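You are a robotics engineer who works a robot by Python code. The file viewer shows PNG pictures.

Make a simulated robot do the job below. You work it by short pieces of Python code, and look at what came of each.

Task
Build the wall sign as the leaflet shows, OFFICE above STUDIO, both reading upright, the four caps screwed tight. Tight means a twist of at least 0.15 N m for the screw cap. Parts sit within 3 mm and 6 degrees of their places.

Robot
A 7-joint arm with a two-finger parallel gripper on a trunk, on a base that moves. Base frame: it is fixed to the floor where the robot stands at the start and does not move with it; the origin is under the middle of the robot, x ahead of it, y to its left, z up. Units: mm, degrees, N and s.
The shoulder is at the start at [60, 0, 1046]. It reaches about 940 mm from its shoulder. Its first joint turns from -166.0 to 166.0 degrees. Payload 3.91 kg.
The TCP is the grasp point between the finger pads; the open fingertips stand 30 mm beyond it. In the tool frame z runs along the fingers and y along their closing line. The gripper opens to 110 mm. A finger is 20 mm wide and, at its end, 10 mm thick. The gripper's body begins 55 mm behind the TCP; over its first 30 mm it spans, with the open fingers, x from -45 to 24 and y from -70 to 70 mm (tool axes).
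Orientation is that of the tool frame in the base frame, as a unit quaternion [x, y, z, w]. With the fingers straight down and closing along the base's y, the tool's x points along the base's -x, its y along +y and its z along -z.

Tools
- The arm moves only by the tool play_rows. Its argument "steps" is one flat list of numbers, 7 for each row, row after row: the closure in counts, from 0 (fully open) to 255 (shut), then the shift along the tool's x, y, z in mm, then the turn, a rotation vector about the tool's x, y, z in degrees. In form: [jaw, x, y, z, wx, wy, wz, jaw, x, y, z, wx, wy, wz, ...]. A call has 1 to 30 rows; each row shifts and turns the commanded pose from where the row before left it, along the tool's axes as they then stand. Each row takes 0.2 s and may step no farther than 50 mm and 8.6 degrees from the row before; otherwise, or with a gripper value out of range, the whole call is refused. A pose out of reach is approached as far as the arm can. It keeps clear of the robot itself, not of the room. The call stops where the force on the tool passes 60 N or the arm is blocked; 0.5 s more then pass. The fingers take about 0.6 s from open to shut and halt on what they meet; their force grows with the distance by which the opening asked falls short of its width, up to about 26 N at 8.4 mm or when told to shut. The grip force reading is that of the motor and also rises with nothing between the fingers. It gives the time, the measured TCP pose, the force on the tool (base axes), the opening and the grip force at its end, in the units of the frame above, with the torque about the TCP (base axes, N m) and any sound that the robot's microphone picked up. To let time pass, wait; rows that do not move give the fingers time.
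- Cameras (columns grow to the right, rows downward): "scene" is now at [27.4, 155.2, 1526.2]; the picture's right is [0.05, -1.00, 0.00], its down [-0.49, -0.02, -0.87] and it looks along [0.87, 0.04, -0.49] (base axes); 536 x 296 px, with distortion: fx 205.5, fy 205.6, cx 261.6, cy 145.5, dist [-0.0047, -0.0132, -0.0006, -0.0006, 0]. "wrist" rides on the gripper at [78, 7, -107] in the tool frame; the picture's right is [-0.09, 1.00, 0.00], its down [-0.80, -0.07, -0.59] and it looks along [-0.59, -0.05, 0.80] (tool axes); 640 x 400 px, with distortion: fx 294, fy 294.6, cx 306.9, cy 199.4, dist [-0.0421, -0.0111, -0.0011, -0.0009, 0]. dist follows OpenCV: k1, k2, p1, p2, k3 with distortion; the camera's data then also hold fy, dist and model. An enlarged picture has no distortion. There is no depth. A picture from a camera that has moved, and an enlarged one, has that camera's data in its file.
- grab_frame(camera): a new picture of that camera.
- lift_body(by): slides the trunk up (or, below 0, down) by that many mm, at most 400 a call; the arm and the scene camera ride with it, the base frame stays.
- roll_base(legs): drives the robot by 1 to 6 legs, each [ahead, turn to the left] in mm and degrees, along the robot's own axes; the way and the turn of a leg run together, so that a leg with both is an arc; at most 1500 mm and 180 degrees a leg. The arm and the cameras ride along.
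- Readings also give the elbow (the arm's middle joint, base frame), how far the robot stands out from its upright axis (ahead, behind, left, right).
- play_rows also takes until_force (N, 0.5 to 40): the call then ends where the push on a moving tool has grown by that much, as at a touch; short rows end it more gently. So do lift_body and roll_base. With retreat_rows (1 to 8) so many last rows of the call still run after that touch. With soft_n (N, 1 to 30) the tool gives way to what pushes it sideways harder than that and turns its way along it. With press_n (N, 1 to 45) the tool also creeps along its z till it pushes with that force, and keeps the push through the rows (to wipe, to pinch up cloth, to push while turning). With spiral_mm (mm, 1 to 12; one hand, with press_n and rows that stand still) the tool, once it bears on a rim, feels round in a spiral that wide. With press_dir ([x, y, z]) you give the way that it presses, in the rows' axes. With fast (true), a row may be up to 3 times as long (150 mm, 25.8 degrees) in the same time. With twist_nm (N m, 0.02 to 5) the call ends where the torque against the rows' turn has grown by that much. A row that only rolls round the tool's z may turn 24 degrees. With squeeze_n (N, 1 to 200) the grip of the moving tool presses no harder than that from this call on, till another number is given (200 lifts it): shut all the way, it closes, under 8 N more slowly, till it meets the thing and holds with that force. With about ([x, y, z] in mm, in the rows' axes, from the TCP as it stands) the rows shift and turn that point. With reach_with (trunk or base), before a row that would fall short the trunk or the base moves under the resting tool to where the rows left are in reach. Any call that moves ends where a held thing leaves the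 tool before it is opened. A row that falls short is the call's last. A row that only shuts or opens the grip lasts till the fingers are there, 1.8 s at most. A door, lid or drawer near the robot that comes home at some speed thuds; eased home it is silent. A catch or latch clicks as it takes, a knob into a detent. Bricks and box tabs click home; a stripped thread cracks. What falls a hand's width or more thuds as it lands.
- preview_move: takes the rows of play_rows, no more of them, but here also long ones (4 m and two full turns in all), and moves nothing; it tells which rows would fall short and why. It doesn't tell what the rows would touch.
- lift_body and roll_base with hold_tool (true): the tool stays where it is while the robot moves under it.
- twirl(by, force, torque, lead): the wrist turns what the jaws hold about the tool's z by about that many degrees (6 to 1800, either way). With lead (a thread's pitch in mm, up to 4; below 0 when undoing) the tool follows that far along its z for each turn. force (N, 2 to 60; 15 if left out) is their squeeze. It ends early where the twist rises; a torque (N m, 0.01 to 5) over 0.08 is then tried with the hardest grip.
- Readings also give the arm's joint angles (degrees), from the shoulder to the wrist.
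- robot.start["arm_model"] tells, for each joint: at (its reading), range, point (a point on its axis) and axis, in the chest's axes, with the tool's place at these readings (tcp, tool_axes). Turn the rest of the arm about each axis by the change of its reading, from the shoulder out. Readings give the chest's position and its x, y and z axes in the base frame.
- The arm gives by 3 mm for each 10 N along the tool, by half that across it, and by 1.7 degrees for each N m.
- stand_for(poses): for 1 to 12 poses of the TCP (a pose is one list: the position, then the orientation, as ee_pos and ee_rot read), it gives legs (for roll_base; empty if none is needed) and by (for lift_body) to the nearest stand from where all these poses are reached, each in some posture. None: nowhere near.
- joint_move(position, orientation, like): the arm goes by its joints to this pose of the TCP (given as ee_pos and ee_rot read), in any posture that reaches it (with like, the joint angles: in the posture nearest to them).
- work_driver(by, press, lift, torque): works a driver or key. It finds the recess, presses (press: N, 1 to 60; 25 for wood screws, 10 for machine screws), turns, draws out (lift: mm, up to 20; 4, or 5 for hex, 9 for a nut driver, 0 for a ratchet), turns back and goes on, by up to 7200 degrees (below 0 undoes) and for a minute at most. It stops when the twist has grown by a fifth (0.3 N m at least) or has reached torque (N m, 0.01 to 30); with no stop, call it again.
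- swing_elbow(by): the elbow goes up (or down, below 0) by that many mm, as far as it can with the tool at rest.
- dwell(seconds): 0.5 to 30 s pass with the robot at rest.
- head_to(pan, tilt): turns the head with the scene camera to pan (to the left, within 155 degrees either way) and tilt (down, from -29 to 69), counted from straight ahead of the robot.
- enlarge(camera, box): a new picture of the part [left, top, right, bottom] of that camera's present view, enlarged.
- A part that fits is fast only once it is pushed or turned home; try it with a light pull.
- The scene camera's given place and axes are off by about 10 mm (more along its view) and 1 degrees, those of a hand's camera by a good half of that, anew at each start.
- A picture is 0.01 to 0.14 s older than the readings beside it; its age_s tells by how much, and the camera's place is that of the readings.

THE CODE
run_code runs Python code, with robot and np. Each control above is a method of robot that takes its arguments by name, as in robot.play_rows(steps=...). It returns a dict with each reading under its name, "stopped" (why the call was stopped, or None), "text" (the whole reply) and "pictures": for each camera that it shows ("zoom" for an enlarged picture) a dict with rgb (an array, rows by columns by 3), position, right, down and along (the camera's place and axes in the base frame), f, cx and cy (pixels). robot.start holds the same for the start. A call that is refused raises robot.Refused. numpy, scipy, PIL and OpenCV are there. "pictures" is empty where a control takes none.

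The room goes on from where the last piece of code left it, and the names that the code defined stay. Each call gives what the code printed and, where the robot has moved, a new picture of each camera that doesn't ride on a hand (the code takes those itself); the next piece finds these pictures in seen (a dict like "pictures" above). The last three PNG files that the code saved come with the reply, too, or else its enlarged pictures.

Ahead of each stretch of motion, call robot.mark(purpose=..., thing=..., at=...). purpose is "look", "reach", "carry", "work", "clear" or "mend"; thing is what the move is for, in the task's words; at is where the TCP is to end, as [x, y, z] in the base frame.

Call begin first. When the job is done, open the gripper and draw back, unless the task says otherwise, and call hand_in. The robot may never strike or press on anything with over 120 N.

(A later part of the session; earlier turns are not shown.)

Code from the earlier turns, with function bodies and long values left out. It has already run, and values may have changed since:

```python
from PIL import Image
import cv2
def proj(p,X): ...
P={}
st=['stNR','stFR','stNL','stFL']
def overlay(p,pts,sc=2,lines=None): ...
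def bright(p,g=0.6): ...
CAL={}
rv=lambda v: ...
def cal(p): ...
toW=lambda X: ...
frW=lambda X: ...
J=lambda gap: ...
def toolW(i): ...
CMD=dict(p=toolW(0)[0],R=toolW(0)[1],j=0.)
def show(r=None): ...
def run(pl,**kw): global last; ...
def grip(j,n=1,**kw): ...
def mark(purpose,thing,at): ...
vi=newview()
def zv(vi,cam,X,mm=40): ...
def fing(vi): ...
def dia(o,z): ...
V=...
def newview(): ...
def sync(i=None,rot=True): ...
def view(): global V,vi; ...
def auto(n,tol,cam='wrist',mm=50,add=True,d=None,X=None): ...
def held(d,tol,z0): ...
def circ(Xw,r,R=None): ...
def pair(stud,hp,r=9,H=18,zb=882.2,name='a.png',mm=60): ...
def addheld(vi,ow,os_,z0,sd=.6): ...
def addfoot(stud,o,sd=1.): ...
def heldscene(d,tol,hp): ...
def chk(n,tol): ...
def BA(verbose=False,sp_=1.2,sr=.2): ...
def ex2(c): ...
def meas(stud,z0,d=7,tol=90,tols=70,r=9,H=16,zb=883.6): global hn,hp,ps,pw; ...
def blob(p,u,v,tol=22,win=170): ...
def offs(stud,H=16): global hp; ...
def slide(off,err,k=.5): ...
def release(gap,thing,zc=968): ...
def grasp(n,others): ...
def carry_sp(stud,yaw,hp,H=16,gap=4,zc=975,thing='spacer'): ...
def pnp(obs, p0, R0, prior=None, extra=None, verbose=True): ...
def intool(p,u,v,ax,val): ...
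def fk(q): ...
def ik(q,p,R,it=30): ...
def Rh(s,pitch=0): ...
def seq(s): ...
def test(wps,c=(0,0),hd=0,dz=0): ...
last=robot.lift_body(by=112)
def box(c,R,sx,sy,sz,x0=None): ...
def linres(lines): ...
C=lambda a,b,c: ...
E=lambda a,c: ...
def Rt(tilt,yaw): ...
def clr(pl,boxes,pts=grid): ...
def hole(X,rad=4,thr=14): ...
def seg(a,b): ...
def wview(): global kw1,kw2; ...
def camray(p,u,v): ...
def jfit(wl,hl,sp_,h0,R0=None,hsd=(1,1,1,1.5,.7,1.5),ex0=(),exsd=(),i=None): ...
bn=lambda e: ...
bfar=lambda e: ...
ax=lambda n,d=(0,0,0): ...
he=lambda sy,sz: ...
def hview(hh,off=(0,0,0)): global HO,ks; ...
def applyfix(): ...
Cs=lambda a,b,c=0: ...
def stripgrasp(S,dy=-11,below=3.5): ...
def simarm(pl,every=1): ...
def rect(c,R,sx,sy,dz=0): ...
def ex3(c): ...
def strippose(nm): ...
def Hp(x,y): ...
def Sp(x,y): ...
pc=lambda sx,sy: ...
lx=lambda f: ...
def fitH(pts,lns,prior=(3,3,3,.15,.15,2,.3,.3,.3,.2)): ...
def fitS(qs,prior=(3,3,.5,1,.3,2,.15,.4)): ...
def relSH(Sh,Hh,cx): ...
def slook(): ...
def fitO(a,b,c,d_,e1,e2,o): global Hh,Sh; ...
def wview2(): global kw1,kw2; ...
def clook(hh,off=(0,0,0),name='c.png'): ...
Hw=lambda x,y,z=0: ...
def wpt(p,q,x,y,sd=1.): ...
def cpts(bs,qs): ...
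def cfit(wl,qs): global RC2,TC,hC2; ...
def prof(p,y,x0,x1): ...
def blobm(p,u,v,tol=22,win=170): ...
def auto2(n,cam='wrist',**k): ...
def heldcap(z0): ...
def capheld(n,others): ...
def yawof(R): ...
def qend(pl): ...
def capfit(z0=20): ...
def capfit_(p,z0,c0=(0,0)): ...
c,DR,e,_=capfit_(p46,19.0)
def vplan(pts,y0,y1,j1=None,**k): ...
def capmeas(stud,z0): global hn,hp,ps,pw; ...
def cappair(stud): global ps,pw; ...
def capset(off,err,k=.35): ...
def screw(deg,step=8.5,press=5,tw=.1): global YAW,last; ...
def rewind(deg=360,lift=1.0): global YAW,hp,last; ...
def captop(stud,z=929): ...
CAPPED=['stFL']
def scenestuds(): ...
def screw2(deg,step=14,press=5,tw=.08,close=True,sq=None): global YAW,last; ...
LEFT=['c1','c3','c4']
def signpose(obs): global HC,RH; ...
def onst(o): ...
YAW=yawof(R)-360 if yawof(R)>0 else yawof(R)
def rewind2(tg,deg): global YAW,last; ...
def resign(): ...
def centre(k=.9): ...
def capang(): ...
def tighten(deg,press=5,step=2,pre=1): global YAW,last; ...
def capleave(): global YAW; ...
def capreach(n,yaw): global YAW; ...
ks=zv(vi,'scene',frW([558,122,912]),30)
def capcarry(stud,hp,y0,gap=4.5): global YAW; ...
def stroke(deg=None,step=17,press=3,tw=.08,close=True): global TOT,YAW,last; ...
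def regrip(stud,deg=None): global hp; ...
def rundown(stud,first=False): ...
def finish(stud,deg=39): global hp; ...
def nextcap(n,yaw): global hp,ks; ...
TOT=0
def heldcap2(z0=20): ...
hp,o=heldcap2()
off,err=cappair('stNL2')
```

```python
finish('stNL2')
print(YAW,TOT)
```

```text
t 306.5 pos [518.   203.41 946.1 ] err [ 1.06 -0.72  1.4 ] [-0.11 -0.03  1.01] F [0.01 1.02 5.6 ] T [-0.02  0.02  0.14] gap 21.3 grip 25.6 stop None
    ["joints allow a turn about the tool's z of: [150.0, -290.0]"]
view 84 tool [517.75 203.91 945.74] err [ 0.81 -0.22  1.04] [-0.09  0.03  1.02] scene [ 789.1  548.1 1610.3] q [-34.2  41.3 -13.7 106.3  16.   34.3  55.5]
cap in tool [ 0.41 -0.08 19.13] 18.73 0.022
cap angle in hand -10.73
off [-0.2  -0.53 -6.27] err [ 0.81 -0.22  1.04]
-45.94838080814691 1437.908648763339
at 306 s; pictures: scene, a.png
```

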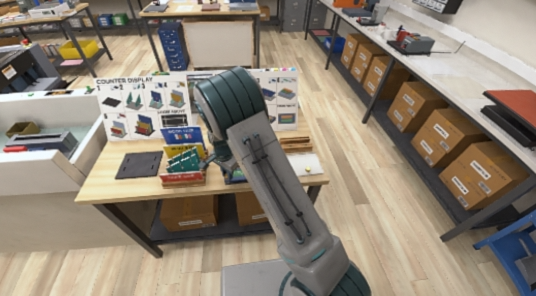

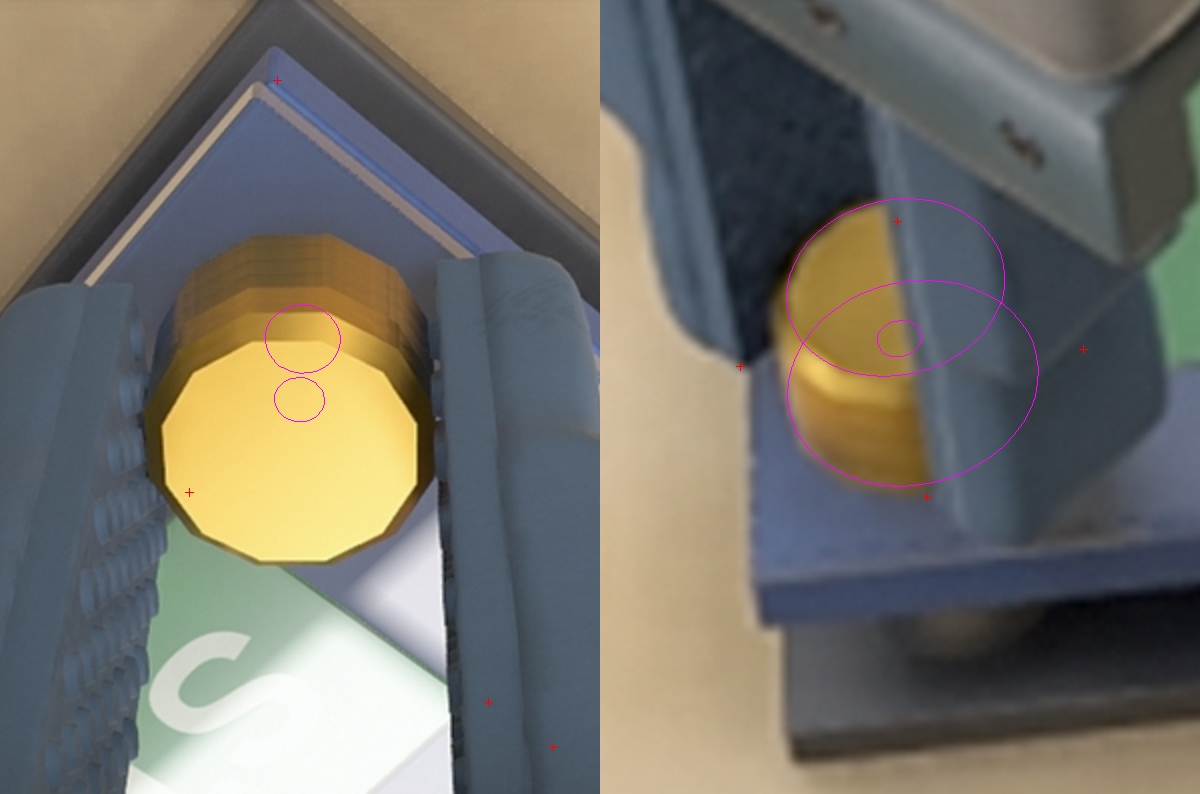

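```python
import inspect
tighten(12,5);view();hp,o=heldcap2();print('cap angle in hand',capang());print(last['text'])
```

```text
t 308.2 pos [517.63 203.59 945.7 ] err [ 0.69 -0.54  0.75] [-0.3  -0.29  1.06] F [-0.48 -1.33  3.  ] T [ 0.04 -0.05  0.17] gap 21.3 grip 25.5 stop None
    ["joints allow a turn about the tool's z of: [140.0, -300.0]"]
view 85 tool [516.66 204.   945.88] err [-0.28 -0.13  0.93] [-0.25 -0.32  1.1 ] scene [ 789.1  547.9 1610.2] q [-36.7  41.7 -16.8 106.5  19.3  34.4  64.9]
cap in tool [ 0.08 -0.05 18.87] 18.77 0.025
cap angle in hand 8.07
clock: 308.2
ee_pos: [953.5, 68.3, 945.7]
ee_rot: [0.925, 0.381, -0.003, 0.002]
wrist_force: [-1.4, 0.2, 3.0]
ft_torque: [-0.04, -0.05, 0.17]
finger_gap: 21.3
gripper_force: 25.5
joint angles: [-36.7, 41.7, -16.8, 106.5, 19.3, 34.4, 64.9]
elbow: [865.9, 283.1, 1416.2]
joints allow a turn about the tool's z of: [140.0, -300.0]
trunk travel left (down, up): [-604.0, 6.0]
robot x, y, heading: [649.5, 534.1, -78.2]
stands out: [576.0, 258.0, 296.0, 258.0]
chest position: [651.0, 533.5, 1159.5]
chest axes: [[0.2048, -0.9788, 0.0001], [0.9788, 0.2048, -0.0001], [0.0, 0.0002, 1.0]]
head pan, tilt: [-7.9, 46.1]
at 308 s; pictures: scene, 1105_zoom.png, 1106_zoom.png
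```

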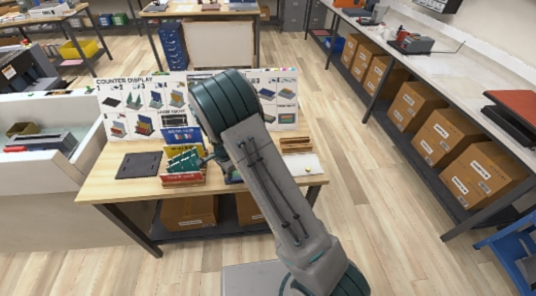

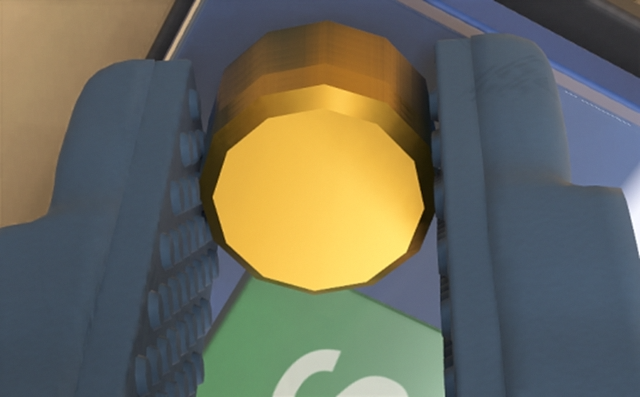

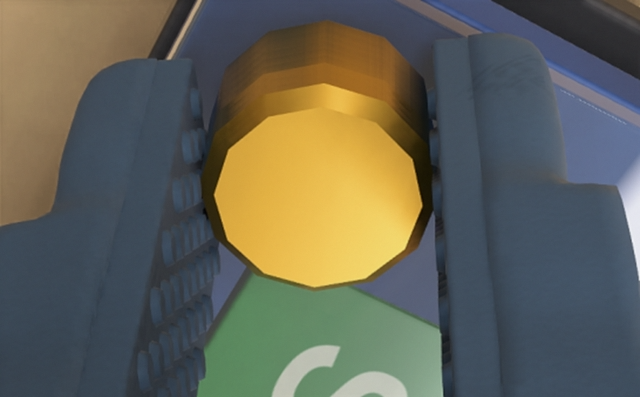

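```python
for i in range(3):
    r=robot.dwell(seconds=0.5);print(r['wrist_force'],r['ft_torque'])
```

```text
[-1.1, 1.6, 3.6] [0.06, 0.04, 0.14]
[-0.2, -0.2, 2.8] [-0.12, -0.08, 0.1]
[-1.0, -0.9, 2.6] [0.04, 0.08, 0.02]
at 310 s; pictures: scene
```

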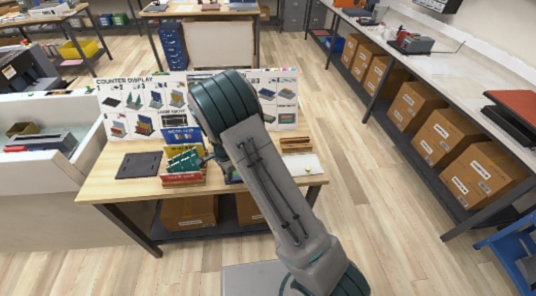

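```python
TT=[]
for i in range(10):
    r=robot.dwell(seconds=0.5);TT.append(r['ft_torque'])
TT=np.array(TT);print(TT,TT.mean(0),TT.std(0))
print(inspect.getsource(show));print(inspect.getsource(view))
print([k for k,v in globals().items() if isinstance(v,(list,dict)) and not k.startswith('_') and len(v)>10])
g=robot.grab_frame(camera='wrist');print(g['text'])
```

```text
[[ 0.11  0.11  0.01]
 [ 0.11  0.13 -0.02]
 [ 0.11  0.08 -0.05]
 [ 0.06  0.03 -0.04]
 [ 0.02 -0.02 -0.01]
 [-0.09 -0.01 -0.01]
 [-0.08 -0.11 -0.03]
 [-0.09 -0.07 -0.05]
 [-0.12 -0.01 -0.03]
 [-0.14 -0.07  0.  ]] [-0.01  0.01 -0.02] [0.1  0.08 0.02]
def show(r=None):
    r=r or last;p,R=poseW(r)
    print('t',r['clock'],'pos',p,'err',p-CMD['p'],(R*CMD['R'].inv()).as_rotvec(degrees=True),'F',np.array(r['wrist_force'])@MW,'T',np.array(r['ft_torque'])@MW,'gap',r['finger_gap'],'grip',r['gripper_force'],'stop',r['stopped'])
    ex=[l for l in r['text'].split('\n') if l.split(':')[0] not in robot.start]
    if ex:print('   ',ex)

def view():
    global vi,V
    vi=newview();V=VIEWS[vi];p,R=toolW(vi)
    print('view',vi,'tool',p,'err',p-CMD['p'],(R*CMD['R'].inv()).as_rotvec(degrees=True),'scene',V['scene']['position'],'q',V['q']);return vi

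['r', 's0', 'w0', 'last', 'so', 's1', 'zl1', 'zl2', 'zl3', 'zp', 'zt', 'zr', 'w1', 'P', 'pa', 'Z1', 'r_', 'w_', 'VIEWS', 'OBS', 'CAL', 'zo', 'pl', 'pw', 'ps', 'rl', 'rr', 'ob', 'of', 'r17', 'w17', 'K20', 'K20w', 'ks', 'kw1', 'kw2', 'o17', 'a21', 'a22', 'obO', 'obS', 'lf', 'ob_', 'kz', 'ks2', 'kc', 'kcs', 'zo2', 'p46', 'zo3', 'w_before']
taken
at 315 s; pictures: scene
```

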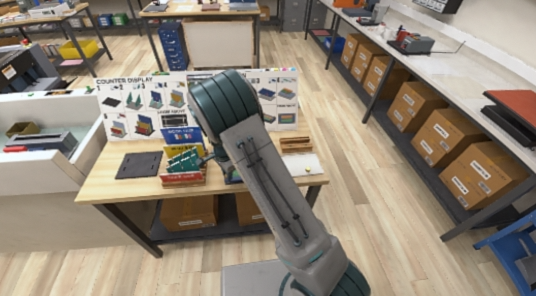

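```python
last=r
nextcap('c3',0)
```

```text
t 315.3 pos [517.08 203.39 945.7 ] err [ 0.14 -0.73  0.25] [-0.21 -0.15  0.7 ] F [-0.49 -0.41 -0.5 ] T [-0.01 -0.02  0.02] gap 33.9 grip 0.2 stop None
    ["joints allow a turn about the tool's z of: [140.0, -300.0]"]
view 86 tool [516.77 203.65 945.35] err [-0.16 -0.48 -0.1 ] [-0.2  -0.15  0.71] scene [ 789.3  547.7 1610.2] q [-36.8  41.7 -16.9 106.5  19.5  34.5  65.2]
16 every row is in reach
t 318.8 pos [ 534.54 -145.43  916.5 ] err [ 2.63  1.06 -1.5 ] [0.09 0.07 0.2 ] F [ 0.25 -0.77 -0.3 ] T [0.02 0.01 0.  ] gap 33.9 grip 0.1 stop None
    ["joints allow a turn about the tool's z of: [240.0, -200.0]"]
view 87 tool [ 534.   -145.36  917.18] err [ 2.09  1.13 -0.81] [0.09 0.12 0.17] scene [ 789.1  547.4 1610.3] q [ 16.   43.7  -1.9 106.7   2.8  29.8 -19.8]
[True]
chi2 280.0 1051 wrist [-1.1   4.25 -5.94  0.42 -0.1  -0.4 ] scene [-1.94 -0.21 -5.11 -0.02  0.57 -0.56] [-0.28  0.1   0.06  0.06]
cap in tool [ 2.18 -1.06 20.78] 18.5 0.016
at 319 s; pictures: scene, a.png, b.png
```

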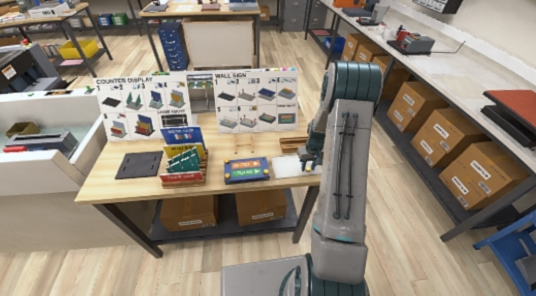

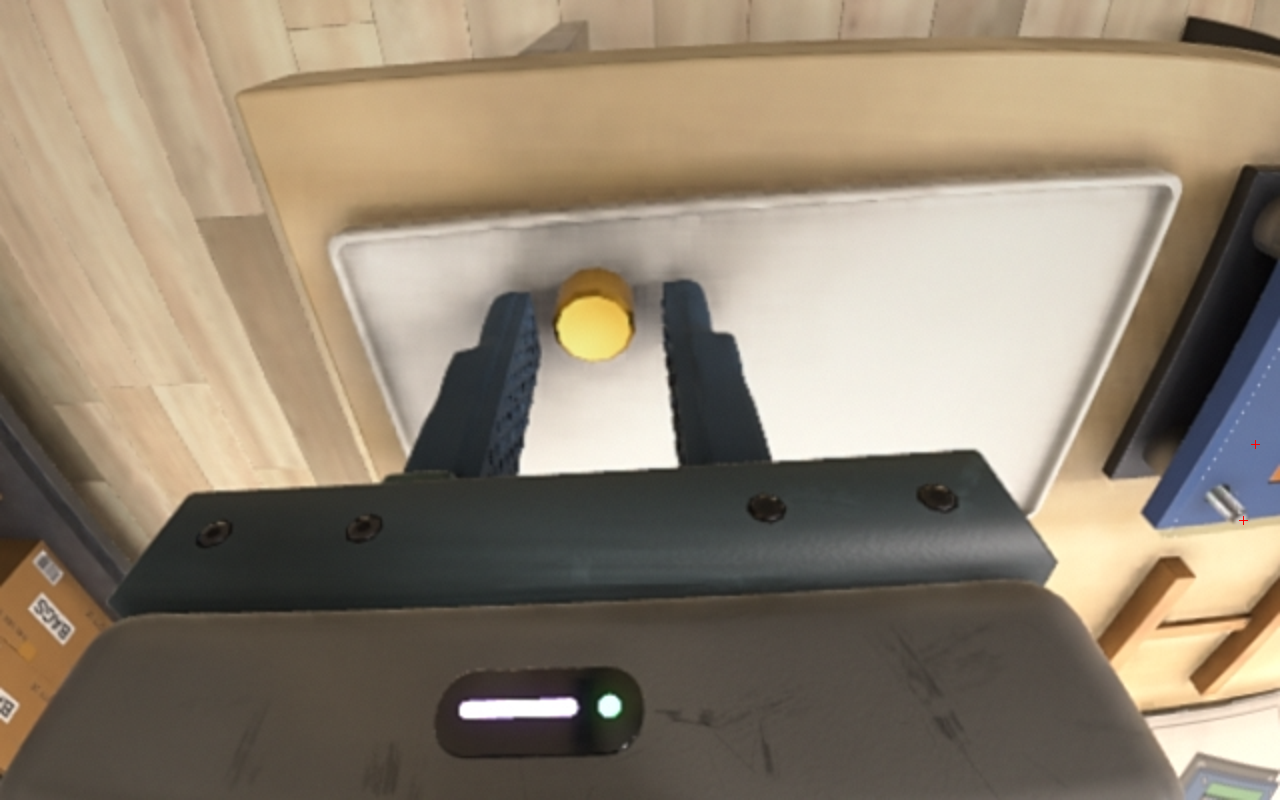

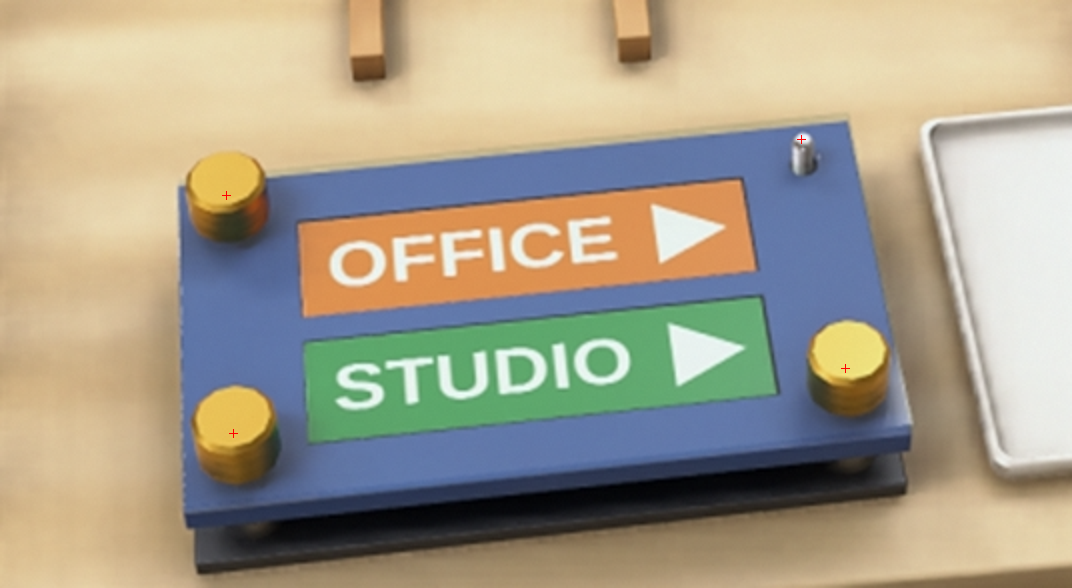

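```python
print(toW(P['stFR2']))
o=auto('stFR2',45,'scene',add=False)
if o: print(onst(o))
for s_ in ['stFL2','stNR2','stNL2']:
    try: print(s_,captop(s_))
    except Exception as e: print(s_,e)
kz=zv(vi,'scene',P['stFR2'],8);overlay(cal(kz),[P['stFR2']],2).save('a.png')
```

```text
[598.18  45.05 918.87]
[598.65  44.75 918.87]
stFL2 [ 0.   -0.13  7.26]
stNR2 [ 0.   -0.37  7.88]
stNL2 [ 0.   -0.39  7.12]
at 319 s; pictures: a.png
```

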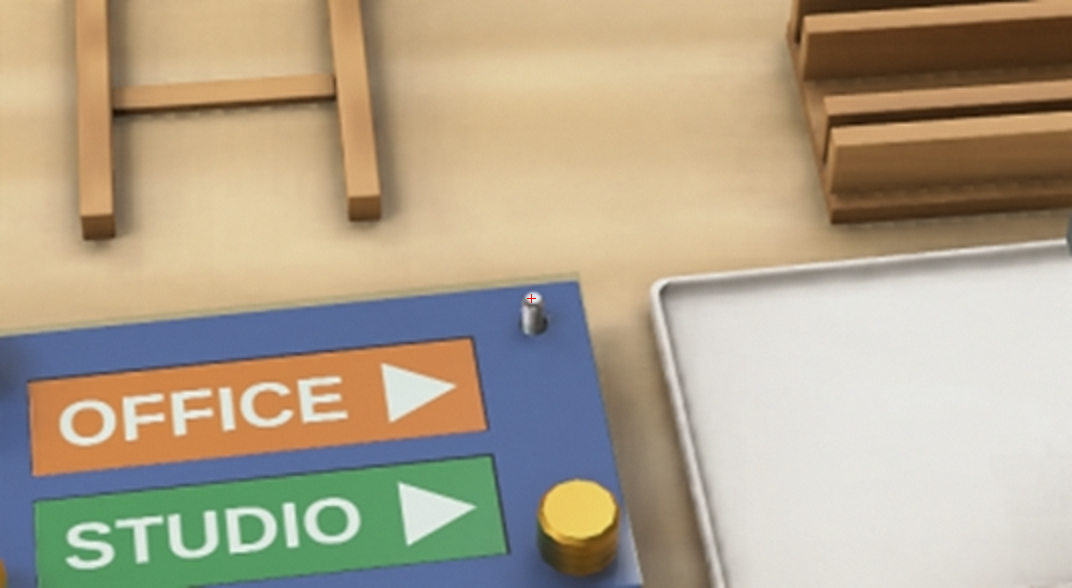

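```python
P['stFR2']=frW((onst(o)+toW(P['stFR2']))/2)
tg=CMD['p']+CMD['R'].apply([0.9*hp[0],0,0])
mark('reach','screw cap',tg)
run([(tg,CMD['R'],J(30))])
grip(255);view();hp,o=heldcap2();LEFT.remove('c3')
```

```text
t 319.5 pos [ 533.73 -145.37  917.7 ] err [ 3.78  1.12 -0.3 ] [0.09 0.07 0.2 ] F [-0.74  0.36  0.  ] T [-0.01  0.01  0.  ] gap 29.5 grip 0.1 stop None
    ["joints allow a turn about the tool's z of: [240.0, -200.0]"]
t 320.1 pos [ 533.83 -145.39  917.6 ] err [ 3.88  1.1  -0.4 ] [0.09 0.07 0.2 ] F [-0.61 -0.49 -0.3 ] T [0.   0.   0.03] gap 21.1 grip 25.9 stop None
    ['mean force: [-0.29, -0.17, -0.01]', "joints allow a turn about the tool's z of: [240.0, -200.0]"]
view 88 tool [ 533.23 -145.03  916.7 ] err [ 3.28  1.46 -1.3 ] [0.06 0.11 0.15] scene [ 789.1  547.5 1610.3] q [ 16.   43.6  -1.9 107.1   2.8  29.4 -19.8]
cap in tool [ 0.63 -0.08 18.92] 18.76 0.019
at 320 s; pictures: scene, 1144_zoom.png
```

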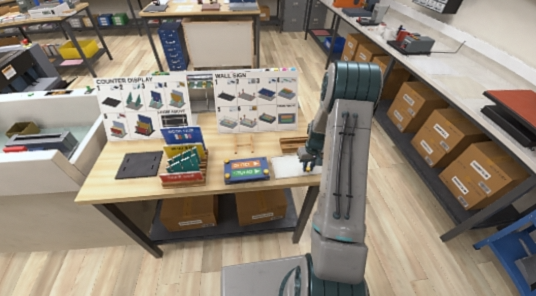

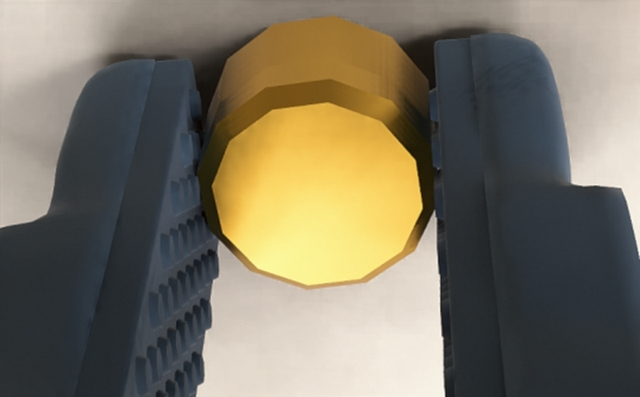

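```python
CMD['p']=CMD['p']+np.array([2.0,1.0,-0.6])
capcarry('stFR2',hp,YAW,gap=5);hp,o=heldcap2();off,err=cappair('stFR2')
```

```text
31 198.35295723724192 [  25.32   52.54   43.63   97.5   -46.06   49.54 -159.6 ] every row is in reach
t 326.7 pos [596.9   43.46 956.2 ] err [-0.93 -1.16 -0.59] [0.07 0.25 0.08] F [ 0.12  0.59 -0.9 ] T [ 0.02 -0.01  0.02] gap 21.1 grip 25.7 stop None
    ["joints allow a turn about the tool's z of: [360.0, -20.0]"]
view 89 tool [596.76  43.33 956.27] err [-1.07 -1.29 -0.52] [0.05 0.18 0.09] scene [ 789.1  547.5 1610.3] q [  25.7   52.4   43.7   97.7  -45.8   49.6 -159.9]
[]
chi2 282.2 1063 wrist [-1.1   4.26 -5.94  0.43 -0.1  -0.4 ] scene [-1.94 -0.21 -5.11 -0.02  0.57 -0.56] [-0.28  0.1   0.06  0.06]
cap in tool [ 0.48 -0.11 19.19] 18.72 0.023
off [-1.39 -1.26  4.25] err [-1.13 -1.26 -0.48]
at 327 s; pictures: scene, a.png
```

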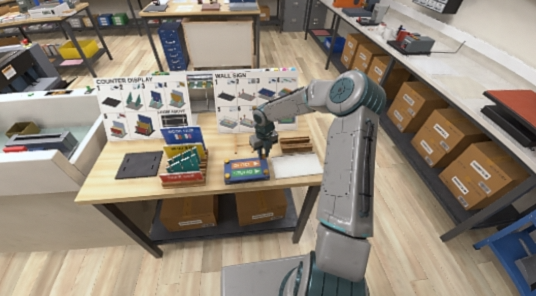

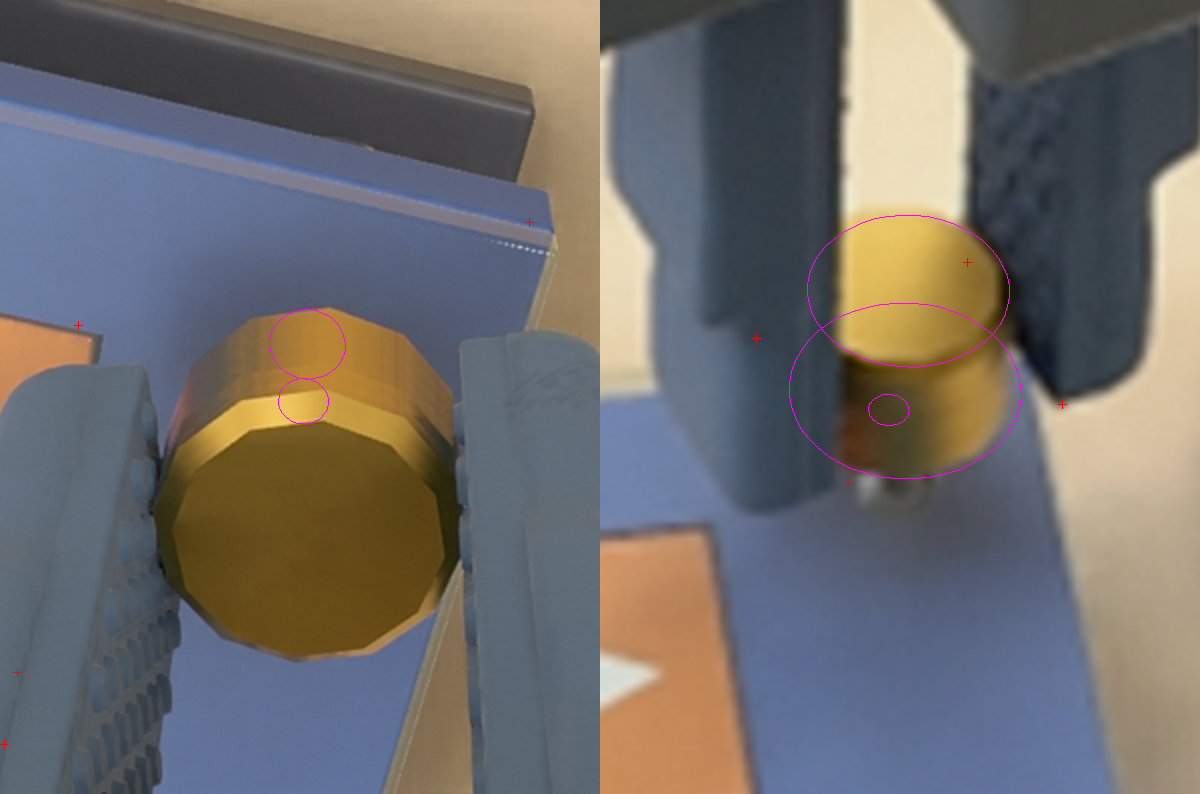

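```python
for s_ in ['stFL2','stNR2','stNL2']:
    print(s_,captop(s_))
for s_ in ['stFL2','stNR2','stNL2','stFR2']:print(s_,toW(P[s_]))
print([Hw(x,y,.7) for x in(40,-40) for y in(80,-80)])
t,R=toolW(vi);S=toW(P['stFR2'])
ps=zv(vi,'scene',frW(S),30)
L_=[circ(S,1.9),circ([S[0],S[1],909],3),circ([S[0],S[1],912],3),circ(t+R.apply(hp),9.3,R),circ(t+R.apply(hp+[0,0,14]),10.8,R),circ(toW(P['stNR2'])+[0,0,7.6],9.3)]
overlay(bright(cal(ps),.8),[frW(Hw(x,y,.7)) for x in(54.7,-54.7) for y in(94.7,-94.7)]+[frW(Hw(x,y,.7)) for x in(38,4,-4,-38) for y in(62.4,-62.4)],6,L_).crop((1108,600,2108,1776)).save('a.png')
```

```text
stFL2 [ 0.   -0.11  7.14]
stNR2 [ 0.   -0.61  7.43]
stNL2 [ 0.   -0.43  7.1 ]
stFL2 [597.47 204.97 918.87]
stNR2 [518.3   44.69 918.88]
stNL2 [517.59 204.61 918.88]
stFR2 [598.41  44.9  918.87]
[array([597.36, 205.27, 909.  ]), array([597.72,  45.27, 909.  ]), array([517.36, 205.09, 909.  ]), array([517.72,  45.09, 909.  ])]
at 327 s; pictures: a.png
```

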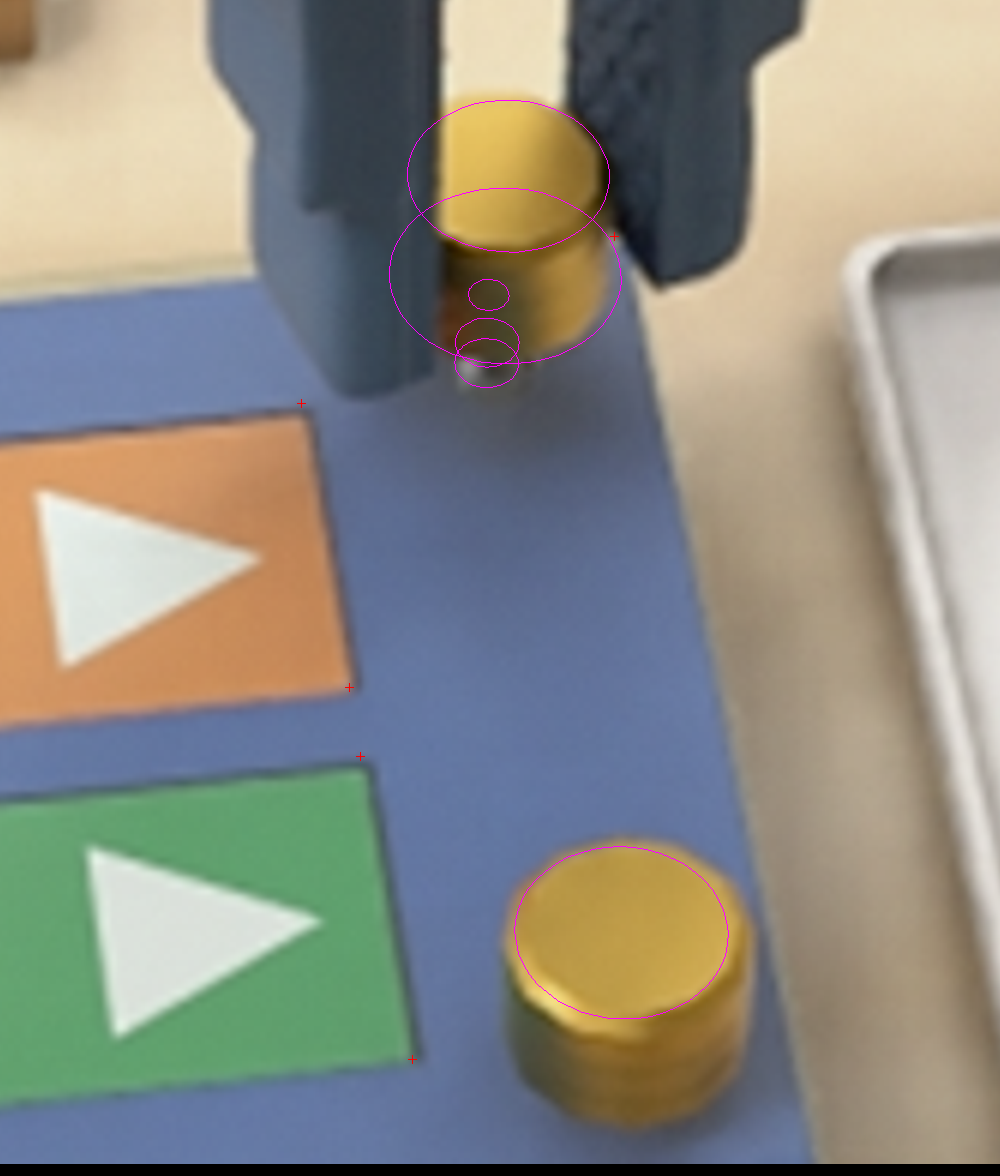

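```python
capset(np.array([-1.15,-0.25,4.25]),err,.3);hp,o=heldcap2();off,err=cappair('stFR2')
```

```text
t 327.9 pos [597.7  43.4 954.2] err [-0.94 -1.1  10.2 ] [-0.01  0.16  0.5 ] F [-0.57 -0.8   0.1 ] T [ 0.01  0.02 -0.03] gap 21.1 grip 26.0 stop stopped in row 4: the force on the tool changed by as much as was asked; the commanded pose now lies on the row's line, as far along as the tool got
    ["joints allow a turn about the tool's z of: [360.0, -20.0]", "stopped in row 4: the force on the tool changed by as much as was asked; the commanded pose now lies on the row's line, as far along as the tool got"]
view 90 tool [597.26  43.66 953.38] err [-1.38 -0.84 -0.82] [0.05 0.15 0.51] scene [ 789.1  547.9 1610.4] q [  25.6   52.9   43.5   97.5  -46.2   49.5 -160.3]
cap in tool [ 0.18 -0.14 19.48] 18.68 0.022
off [-1.11 -1.02  1.03] err [-1.38 -0.84 -0.82]
at 328 s; pictures: scene, a.png
```

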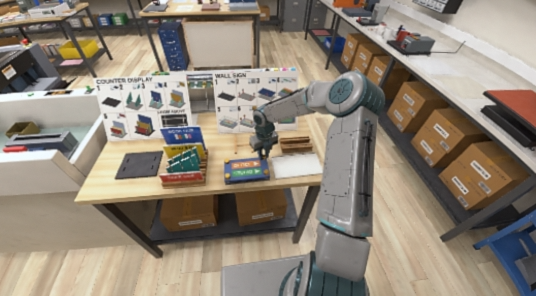

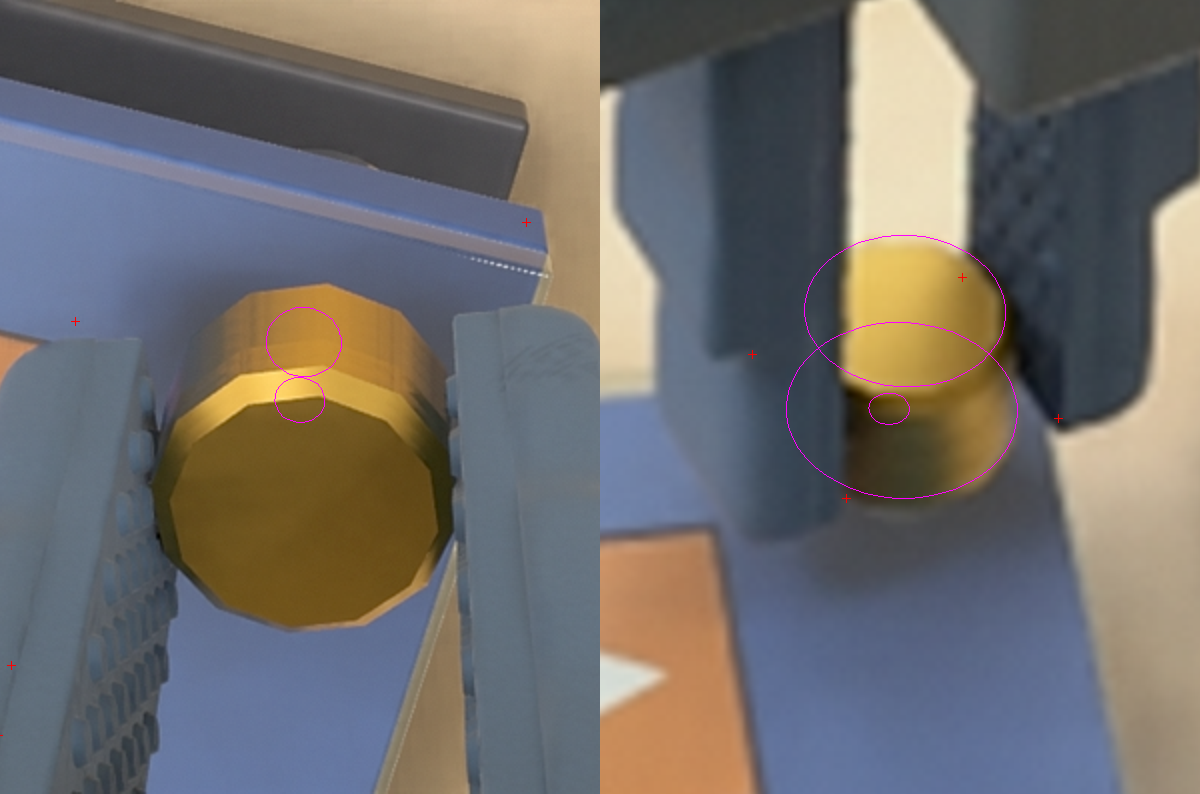

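```python
overlay(cal(V['wrist']),[frW(toW(P[m+'2'])+[0,0,7.4]) for m in st],2).save('b.png')
t,R=toolW(vi);S=toW(P['stFR2'])
ps=zv(vi,'scene',frW(S),30)
L_=[circ(t+R.apply(hp),9.3,R),circ(toW(P['stNR2'])+[0,0,7.6],9.3)]
overlay(bright(cal(ps),.8),[frW(Hw(x,y,.7)) for x in(54.7,-54.7) for y in(94.7,-94.7)]+[frW(Hw(x,y,.7)) for x in(38,4,-4,-38) for y in(62.4,-62.4)],6,L_).crop((1108,600,2108,1776)).save('a.png')
for s_ in ['stFL2','stNR2','stNL2']:
    print(s_,captop(s_))
```

```text
stFL2 [ 0.   -0.68  7.35]
stNR2 [ 0.   -1.14  7.1 ]
stNL2 [ 0.   -0.83  7.13]
at 328 s; pictures: b.png, a.png
```

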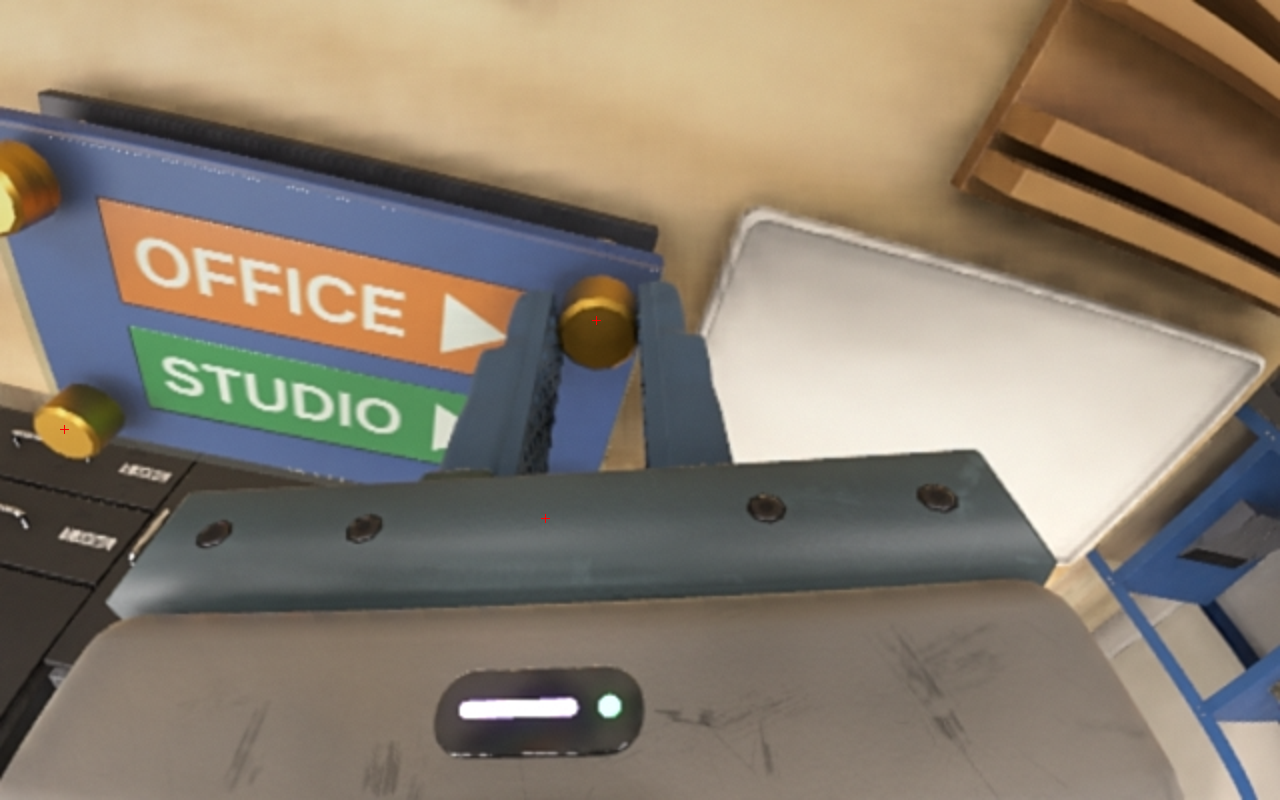

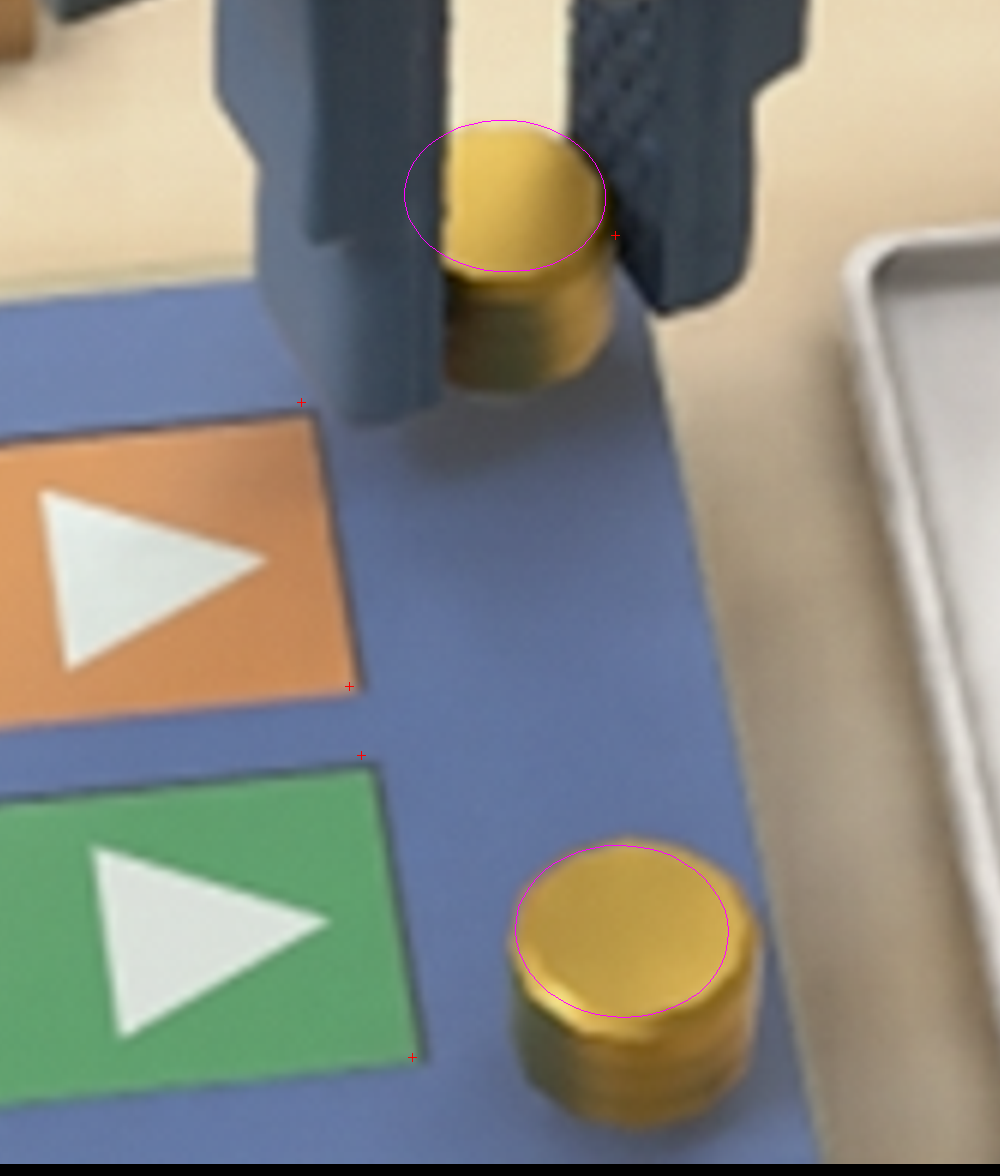

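```python
def ortho(p,c,z,h=14,s=.1):
    g=np.arange(-h,h+1e-6,s);X,Y=np.meshgrid(c[0]-g,c[1]-g,indexing='ij')
    pts=np.array([frW([x,y,z]) for x,y in[(0,0),(1,0),(0,1)]]);B=pts[0]+X[...,None]*(pts[1]-pts[0])+Y[...,None]*(pts[2]-pts[0])
    q=B-p['position'];u=q@p['right']/(q@p['along'])*p['f']+p['cx'];v=q@p['down']/(q@p['along'])*p['f']+p['cy']
    return cv2.remap(p['rgb'],u.astype('f4'),v.astype('f4'),cv2.INTER_LINEAR)
def feat(im):
    a=im.astype('f4');f=a.min(2)/(a.max(2)+1);return cv2.GaussianBlur(f,(0,0),6)
ZS=908.3
PC=[Hw(21,48,0),Hw(21,-12,0),Hw(21,-44,0),Hw(-21,46,0),Hw(-21,-14,0)]
REF=[ortho(cal(ks),c,ZS,13) for c in PC]
S87=np.array([598.65,44.75,918.87])
def reg(cam):
    out=[];ims=[]
    for c,rf in zip(PC,REF):
        p=cal(zv(vi,cam,frW([c[0],c[1],ZS]),50));im=ortho(p,c,ZS,13)
        M=np.eye(2,3,dtype='f4');cc,M=cv2.findTransformECC(feat(rf),feat(im),M,cv2.MOTION_TRANSLATION,(3,200,1e-6),None,5)
        out.append([-M[1,2]*.1,-M[0,2]*.1,cc]);ims.append(np.vstack([rf,im]))
    return np.array(out),np.hstack(ims),toW(p['position'])
ow,iw,cw=reg('wrist');os_,is_,cs=reg('scene');print(ow,os_)
Image.fromarray(np.vstack([iw,is_])).save('a.png')
from scipy.optimize import least_squares
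def solve():
    t,R=toolW(vi)
    def res(x):
        r=[];Q=rv(x[3:])
        o_=t+x[:3]+Q.apply(cw-t)
        for c,d in zip(PC,ow):
            dd=Q.apply(np.array([c[0]+d[0],c[1]+d[1],ZS])-cw);h=o_+dd*(ZS-o_[2])/dd[2];r+=list((h[:2]-c[:2])/.15)
        return r+list(x[3:]/.15)+list(x[:3]/2)
    s=least_squares(res,np.zeros(6));x=s.x;print(x,np.round(s.fun,1))
    return t+x[:3]+(rv(x[3:])*R).apply(hp+[0,0,14])-S87
print(solve())
```

```text
[[-2.05  0.77  0.97]
 [-2.37  0.17  0.97]
 [-2.42 -0.05  0.9 ]
 [-2.41  0.48  0.99]
 [-2.64 -0.08  0.98]] [[-0.18 -0.51  0.99]
 [-0.5  -0.41  1.  ]
 [-0.36 -0.47  1.  ]
 [-0.13 -0.6   0.99]
 [-0.17 -0.53  0.99]]
[ 1.5   0.3  -1.61  0.11  0.11  0.03] [ 0.9  1.1 -0.6  0.2 -0.5  0.6  0.4 -0.6 -0.2 -1.3  0.7  0.7  0.2  0.8  0.1 -0.8]
[ 0.09 -0.51 -0.58]
at 328 s; pictures: a.png
```

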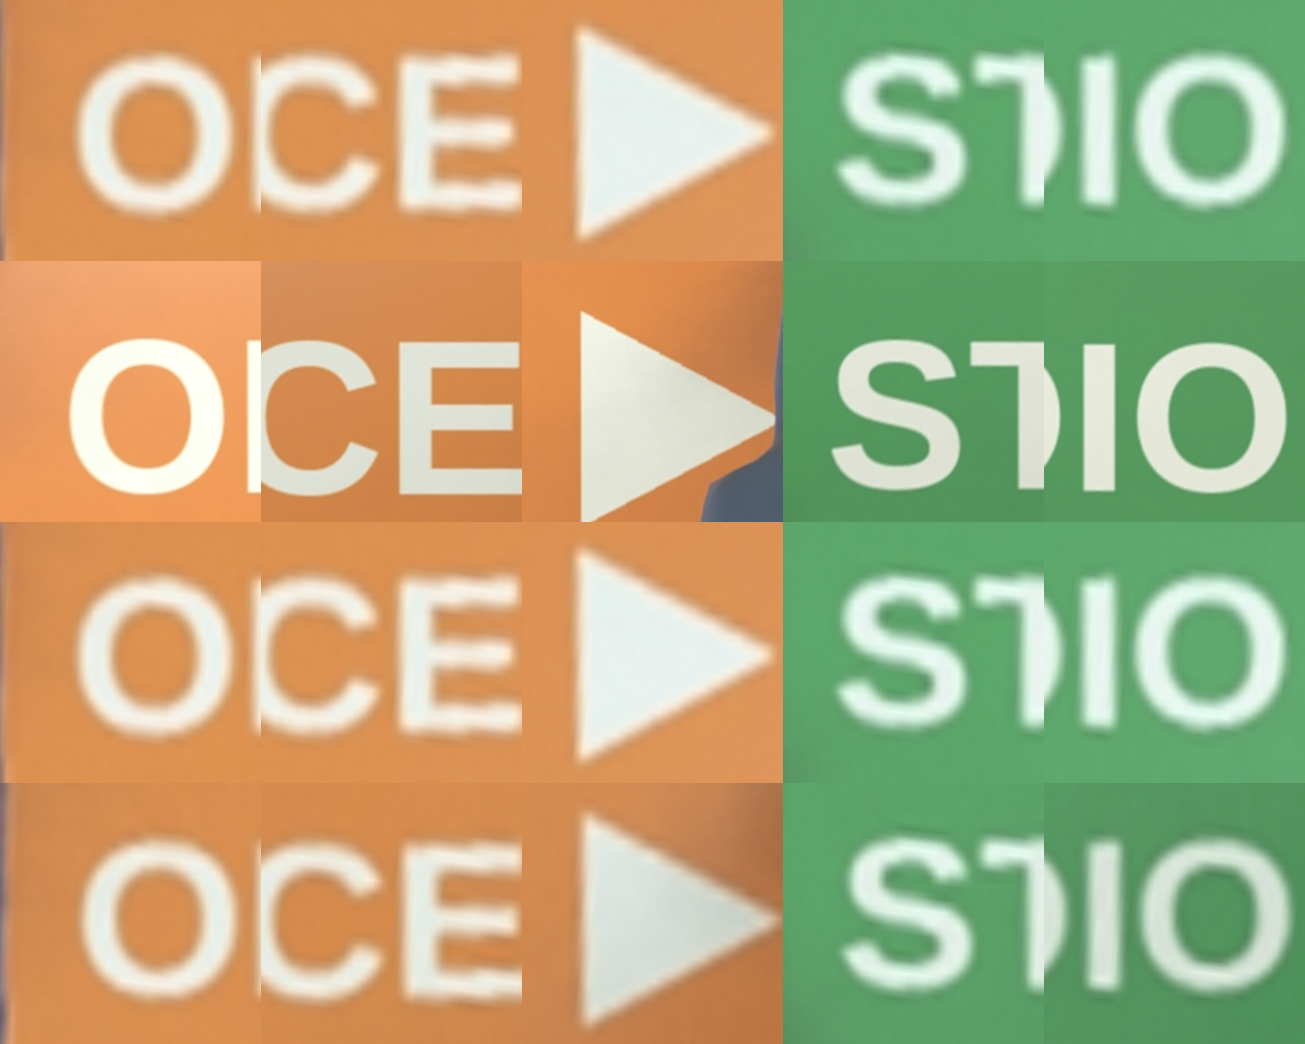

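```python
CAPPED.append('stFR');TOT=0;mark('work','screw cap',CMD['p']-[0,0,5])
ok=stroke(step=17,deg=400,close=False,press=4)
view();hp,o=heldcap2();off,err=cappair('stFR2')
ow,iw,cw=reg('wrist');print(ow);print(solve())
```

```text
turned 351 total 351 yaw -153 q [-31.2, 51.2, -38.7, 97.6, 41.8, 46.8, 126.1]
t 332.8 pos [597.63  43.52 950.8 ] err [-1.02 -0.98  0.75] [-0.02  0.16  0.22] F [-2.85 -1.45  3.  ] T [-0.07  0.01  0.02] gap 21.1 grip 25.5 stop None
    ["joints allow a turn about the tool's z of: [60.0, -360.0]"]
view 91 tool [597.16  43.56 949.98] err [-1.48 -0.93 -0.07] [-0.03  0.13  0.17] scene [ 788.8  548.2 1610.3] q [-31.2  51.2 -38.7  97.6  41.8  46.8 126.1]
cap in tool [ 0.34 -0.07 19.15] 18.73 0.02
off [-1.06 -1.14 -2.04] err [-1.48 -0.93 -0.07]
[[ 0.79  0.35  0.97]
 [-0.46  0.1   0.97]
 [-1.06 -0.13  0.98]
 [ 0.48  0.97  0.99]
 [-0.81  0.67  0.98]]
[ 0.41  0.18 -1.63  0.34 -0.    0.66] [ 1.5 -0.2 -0.7 -0.4 -1.5 -0.3  1.3  0.7 -0.6  0.3  2.2 -0.   4.4  0.2  0.1 -0.8]
[-0.88 -0.62 -3.67]
at 333 s; pictures: scene, a.png
```

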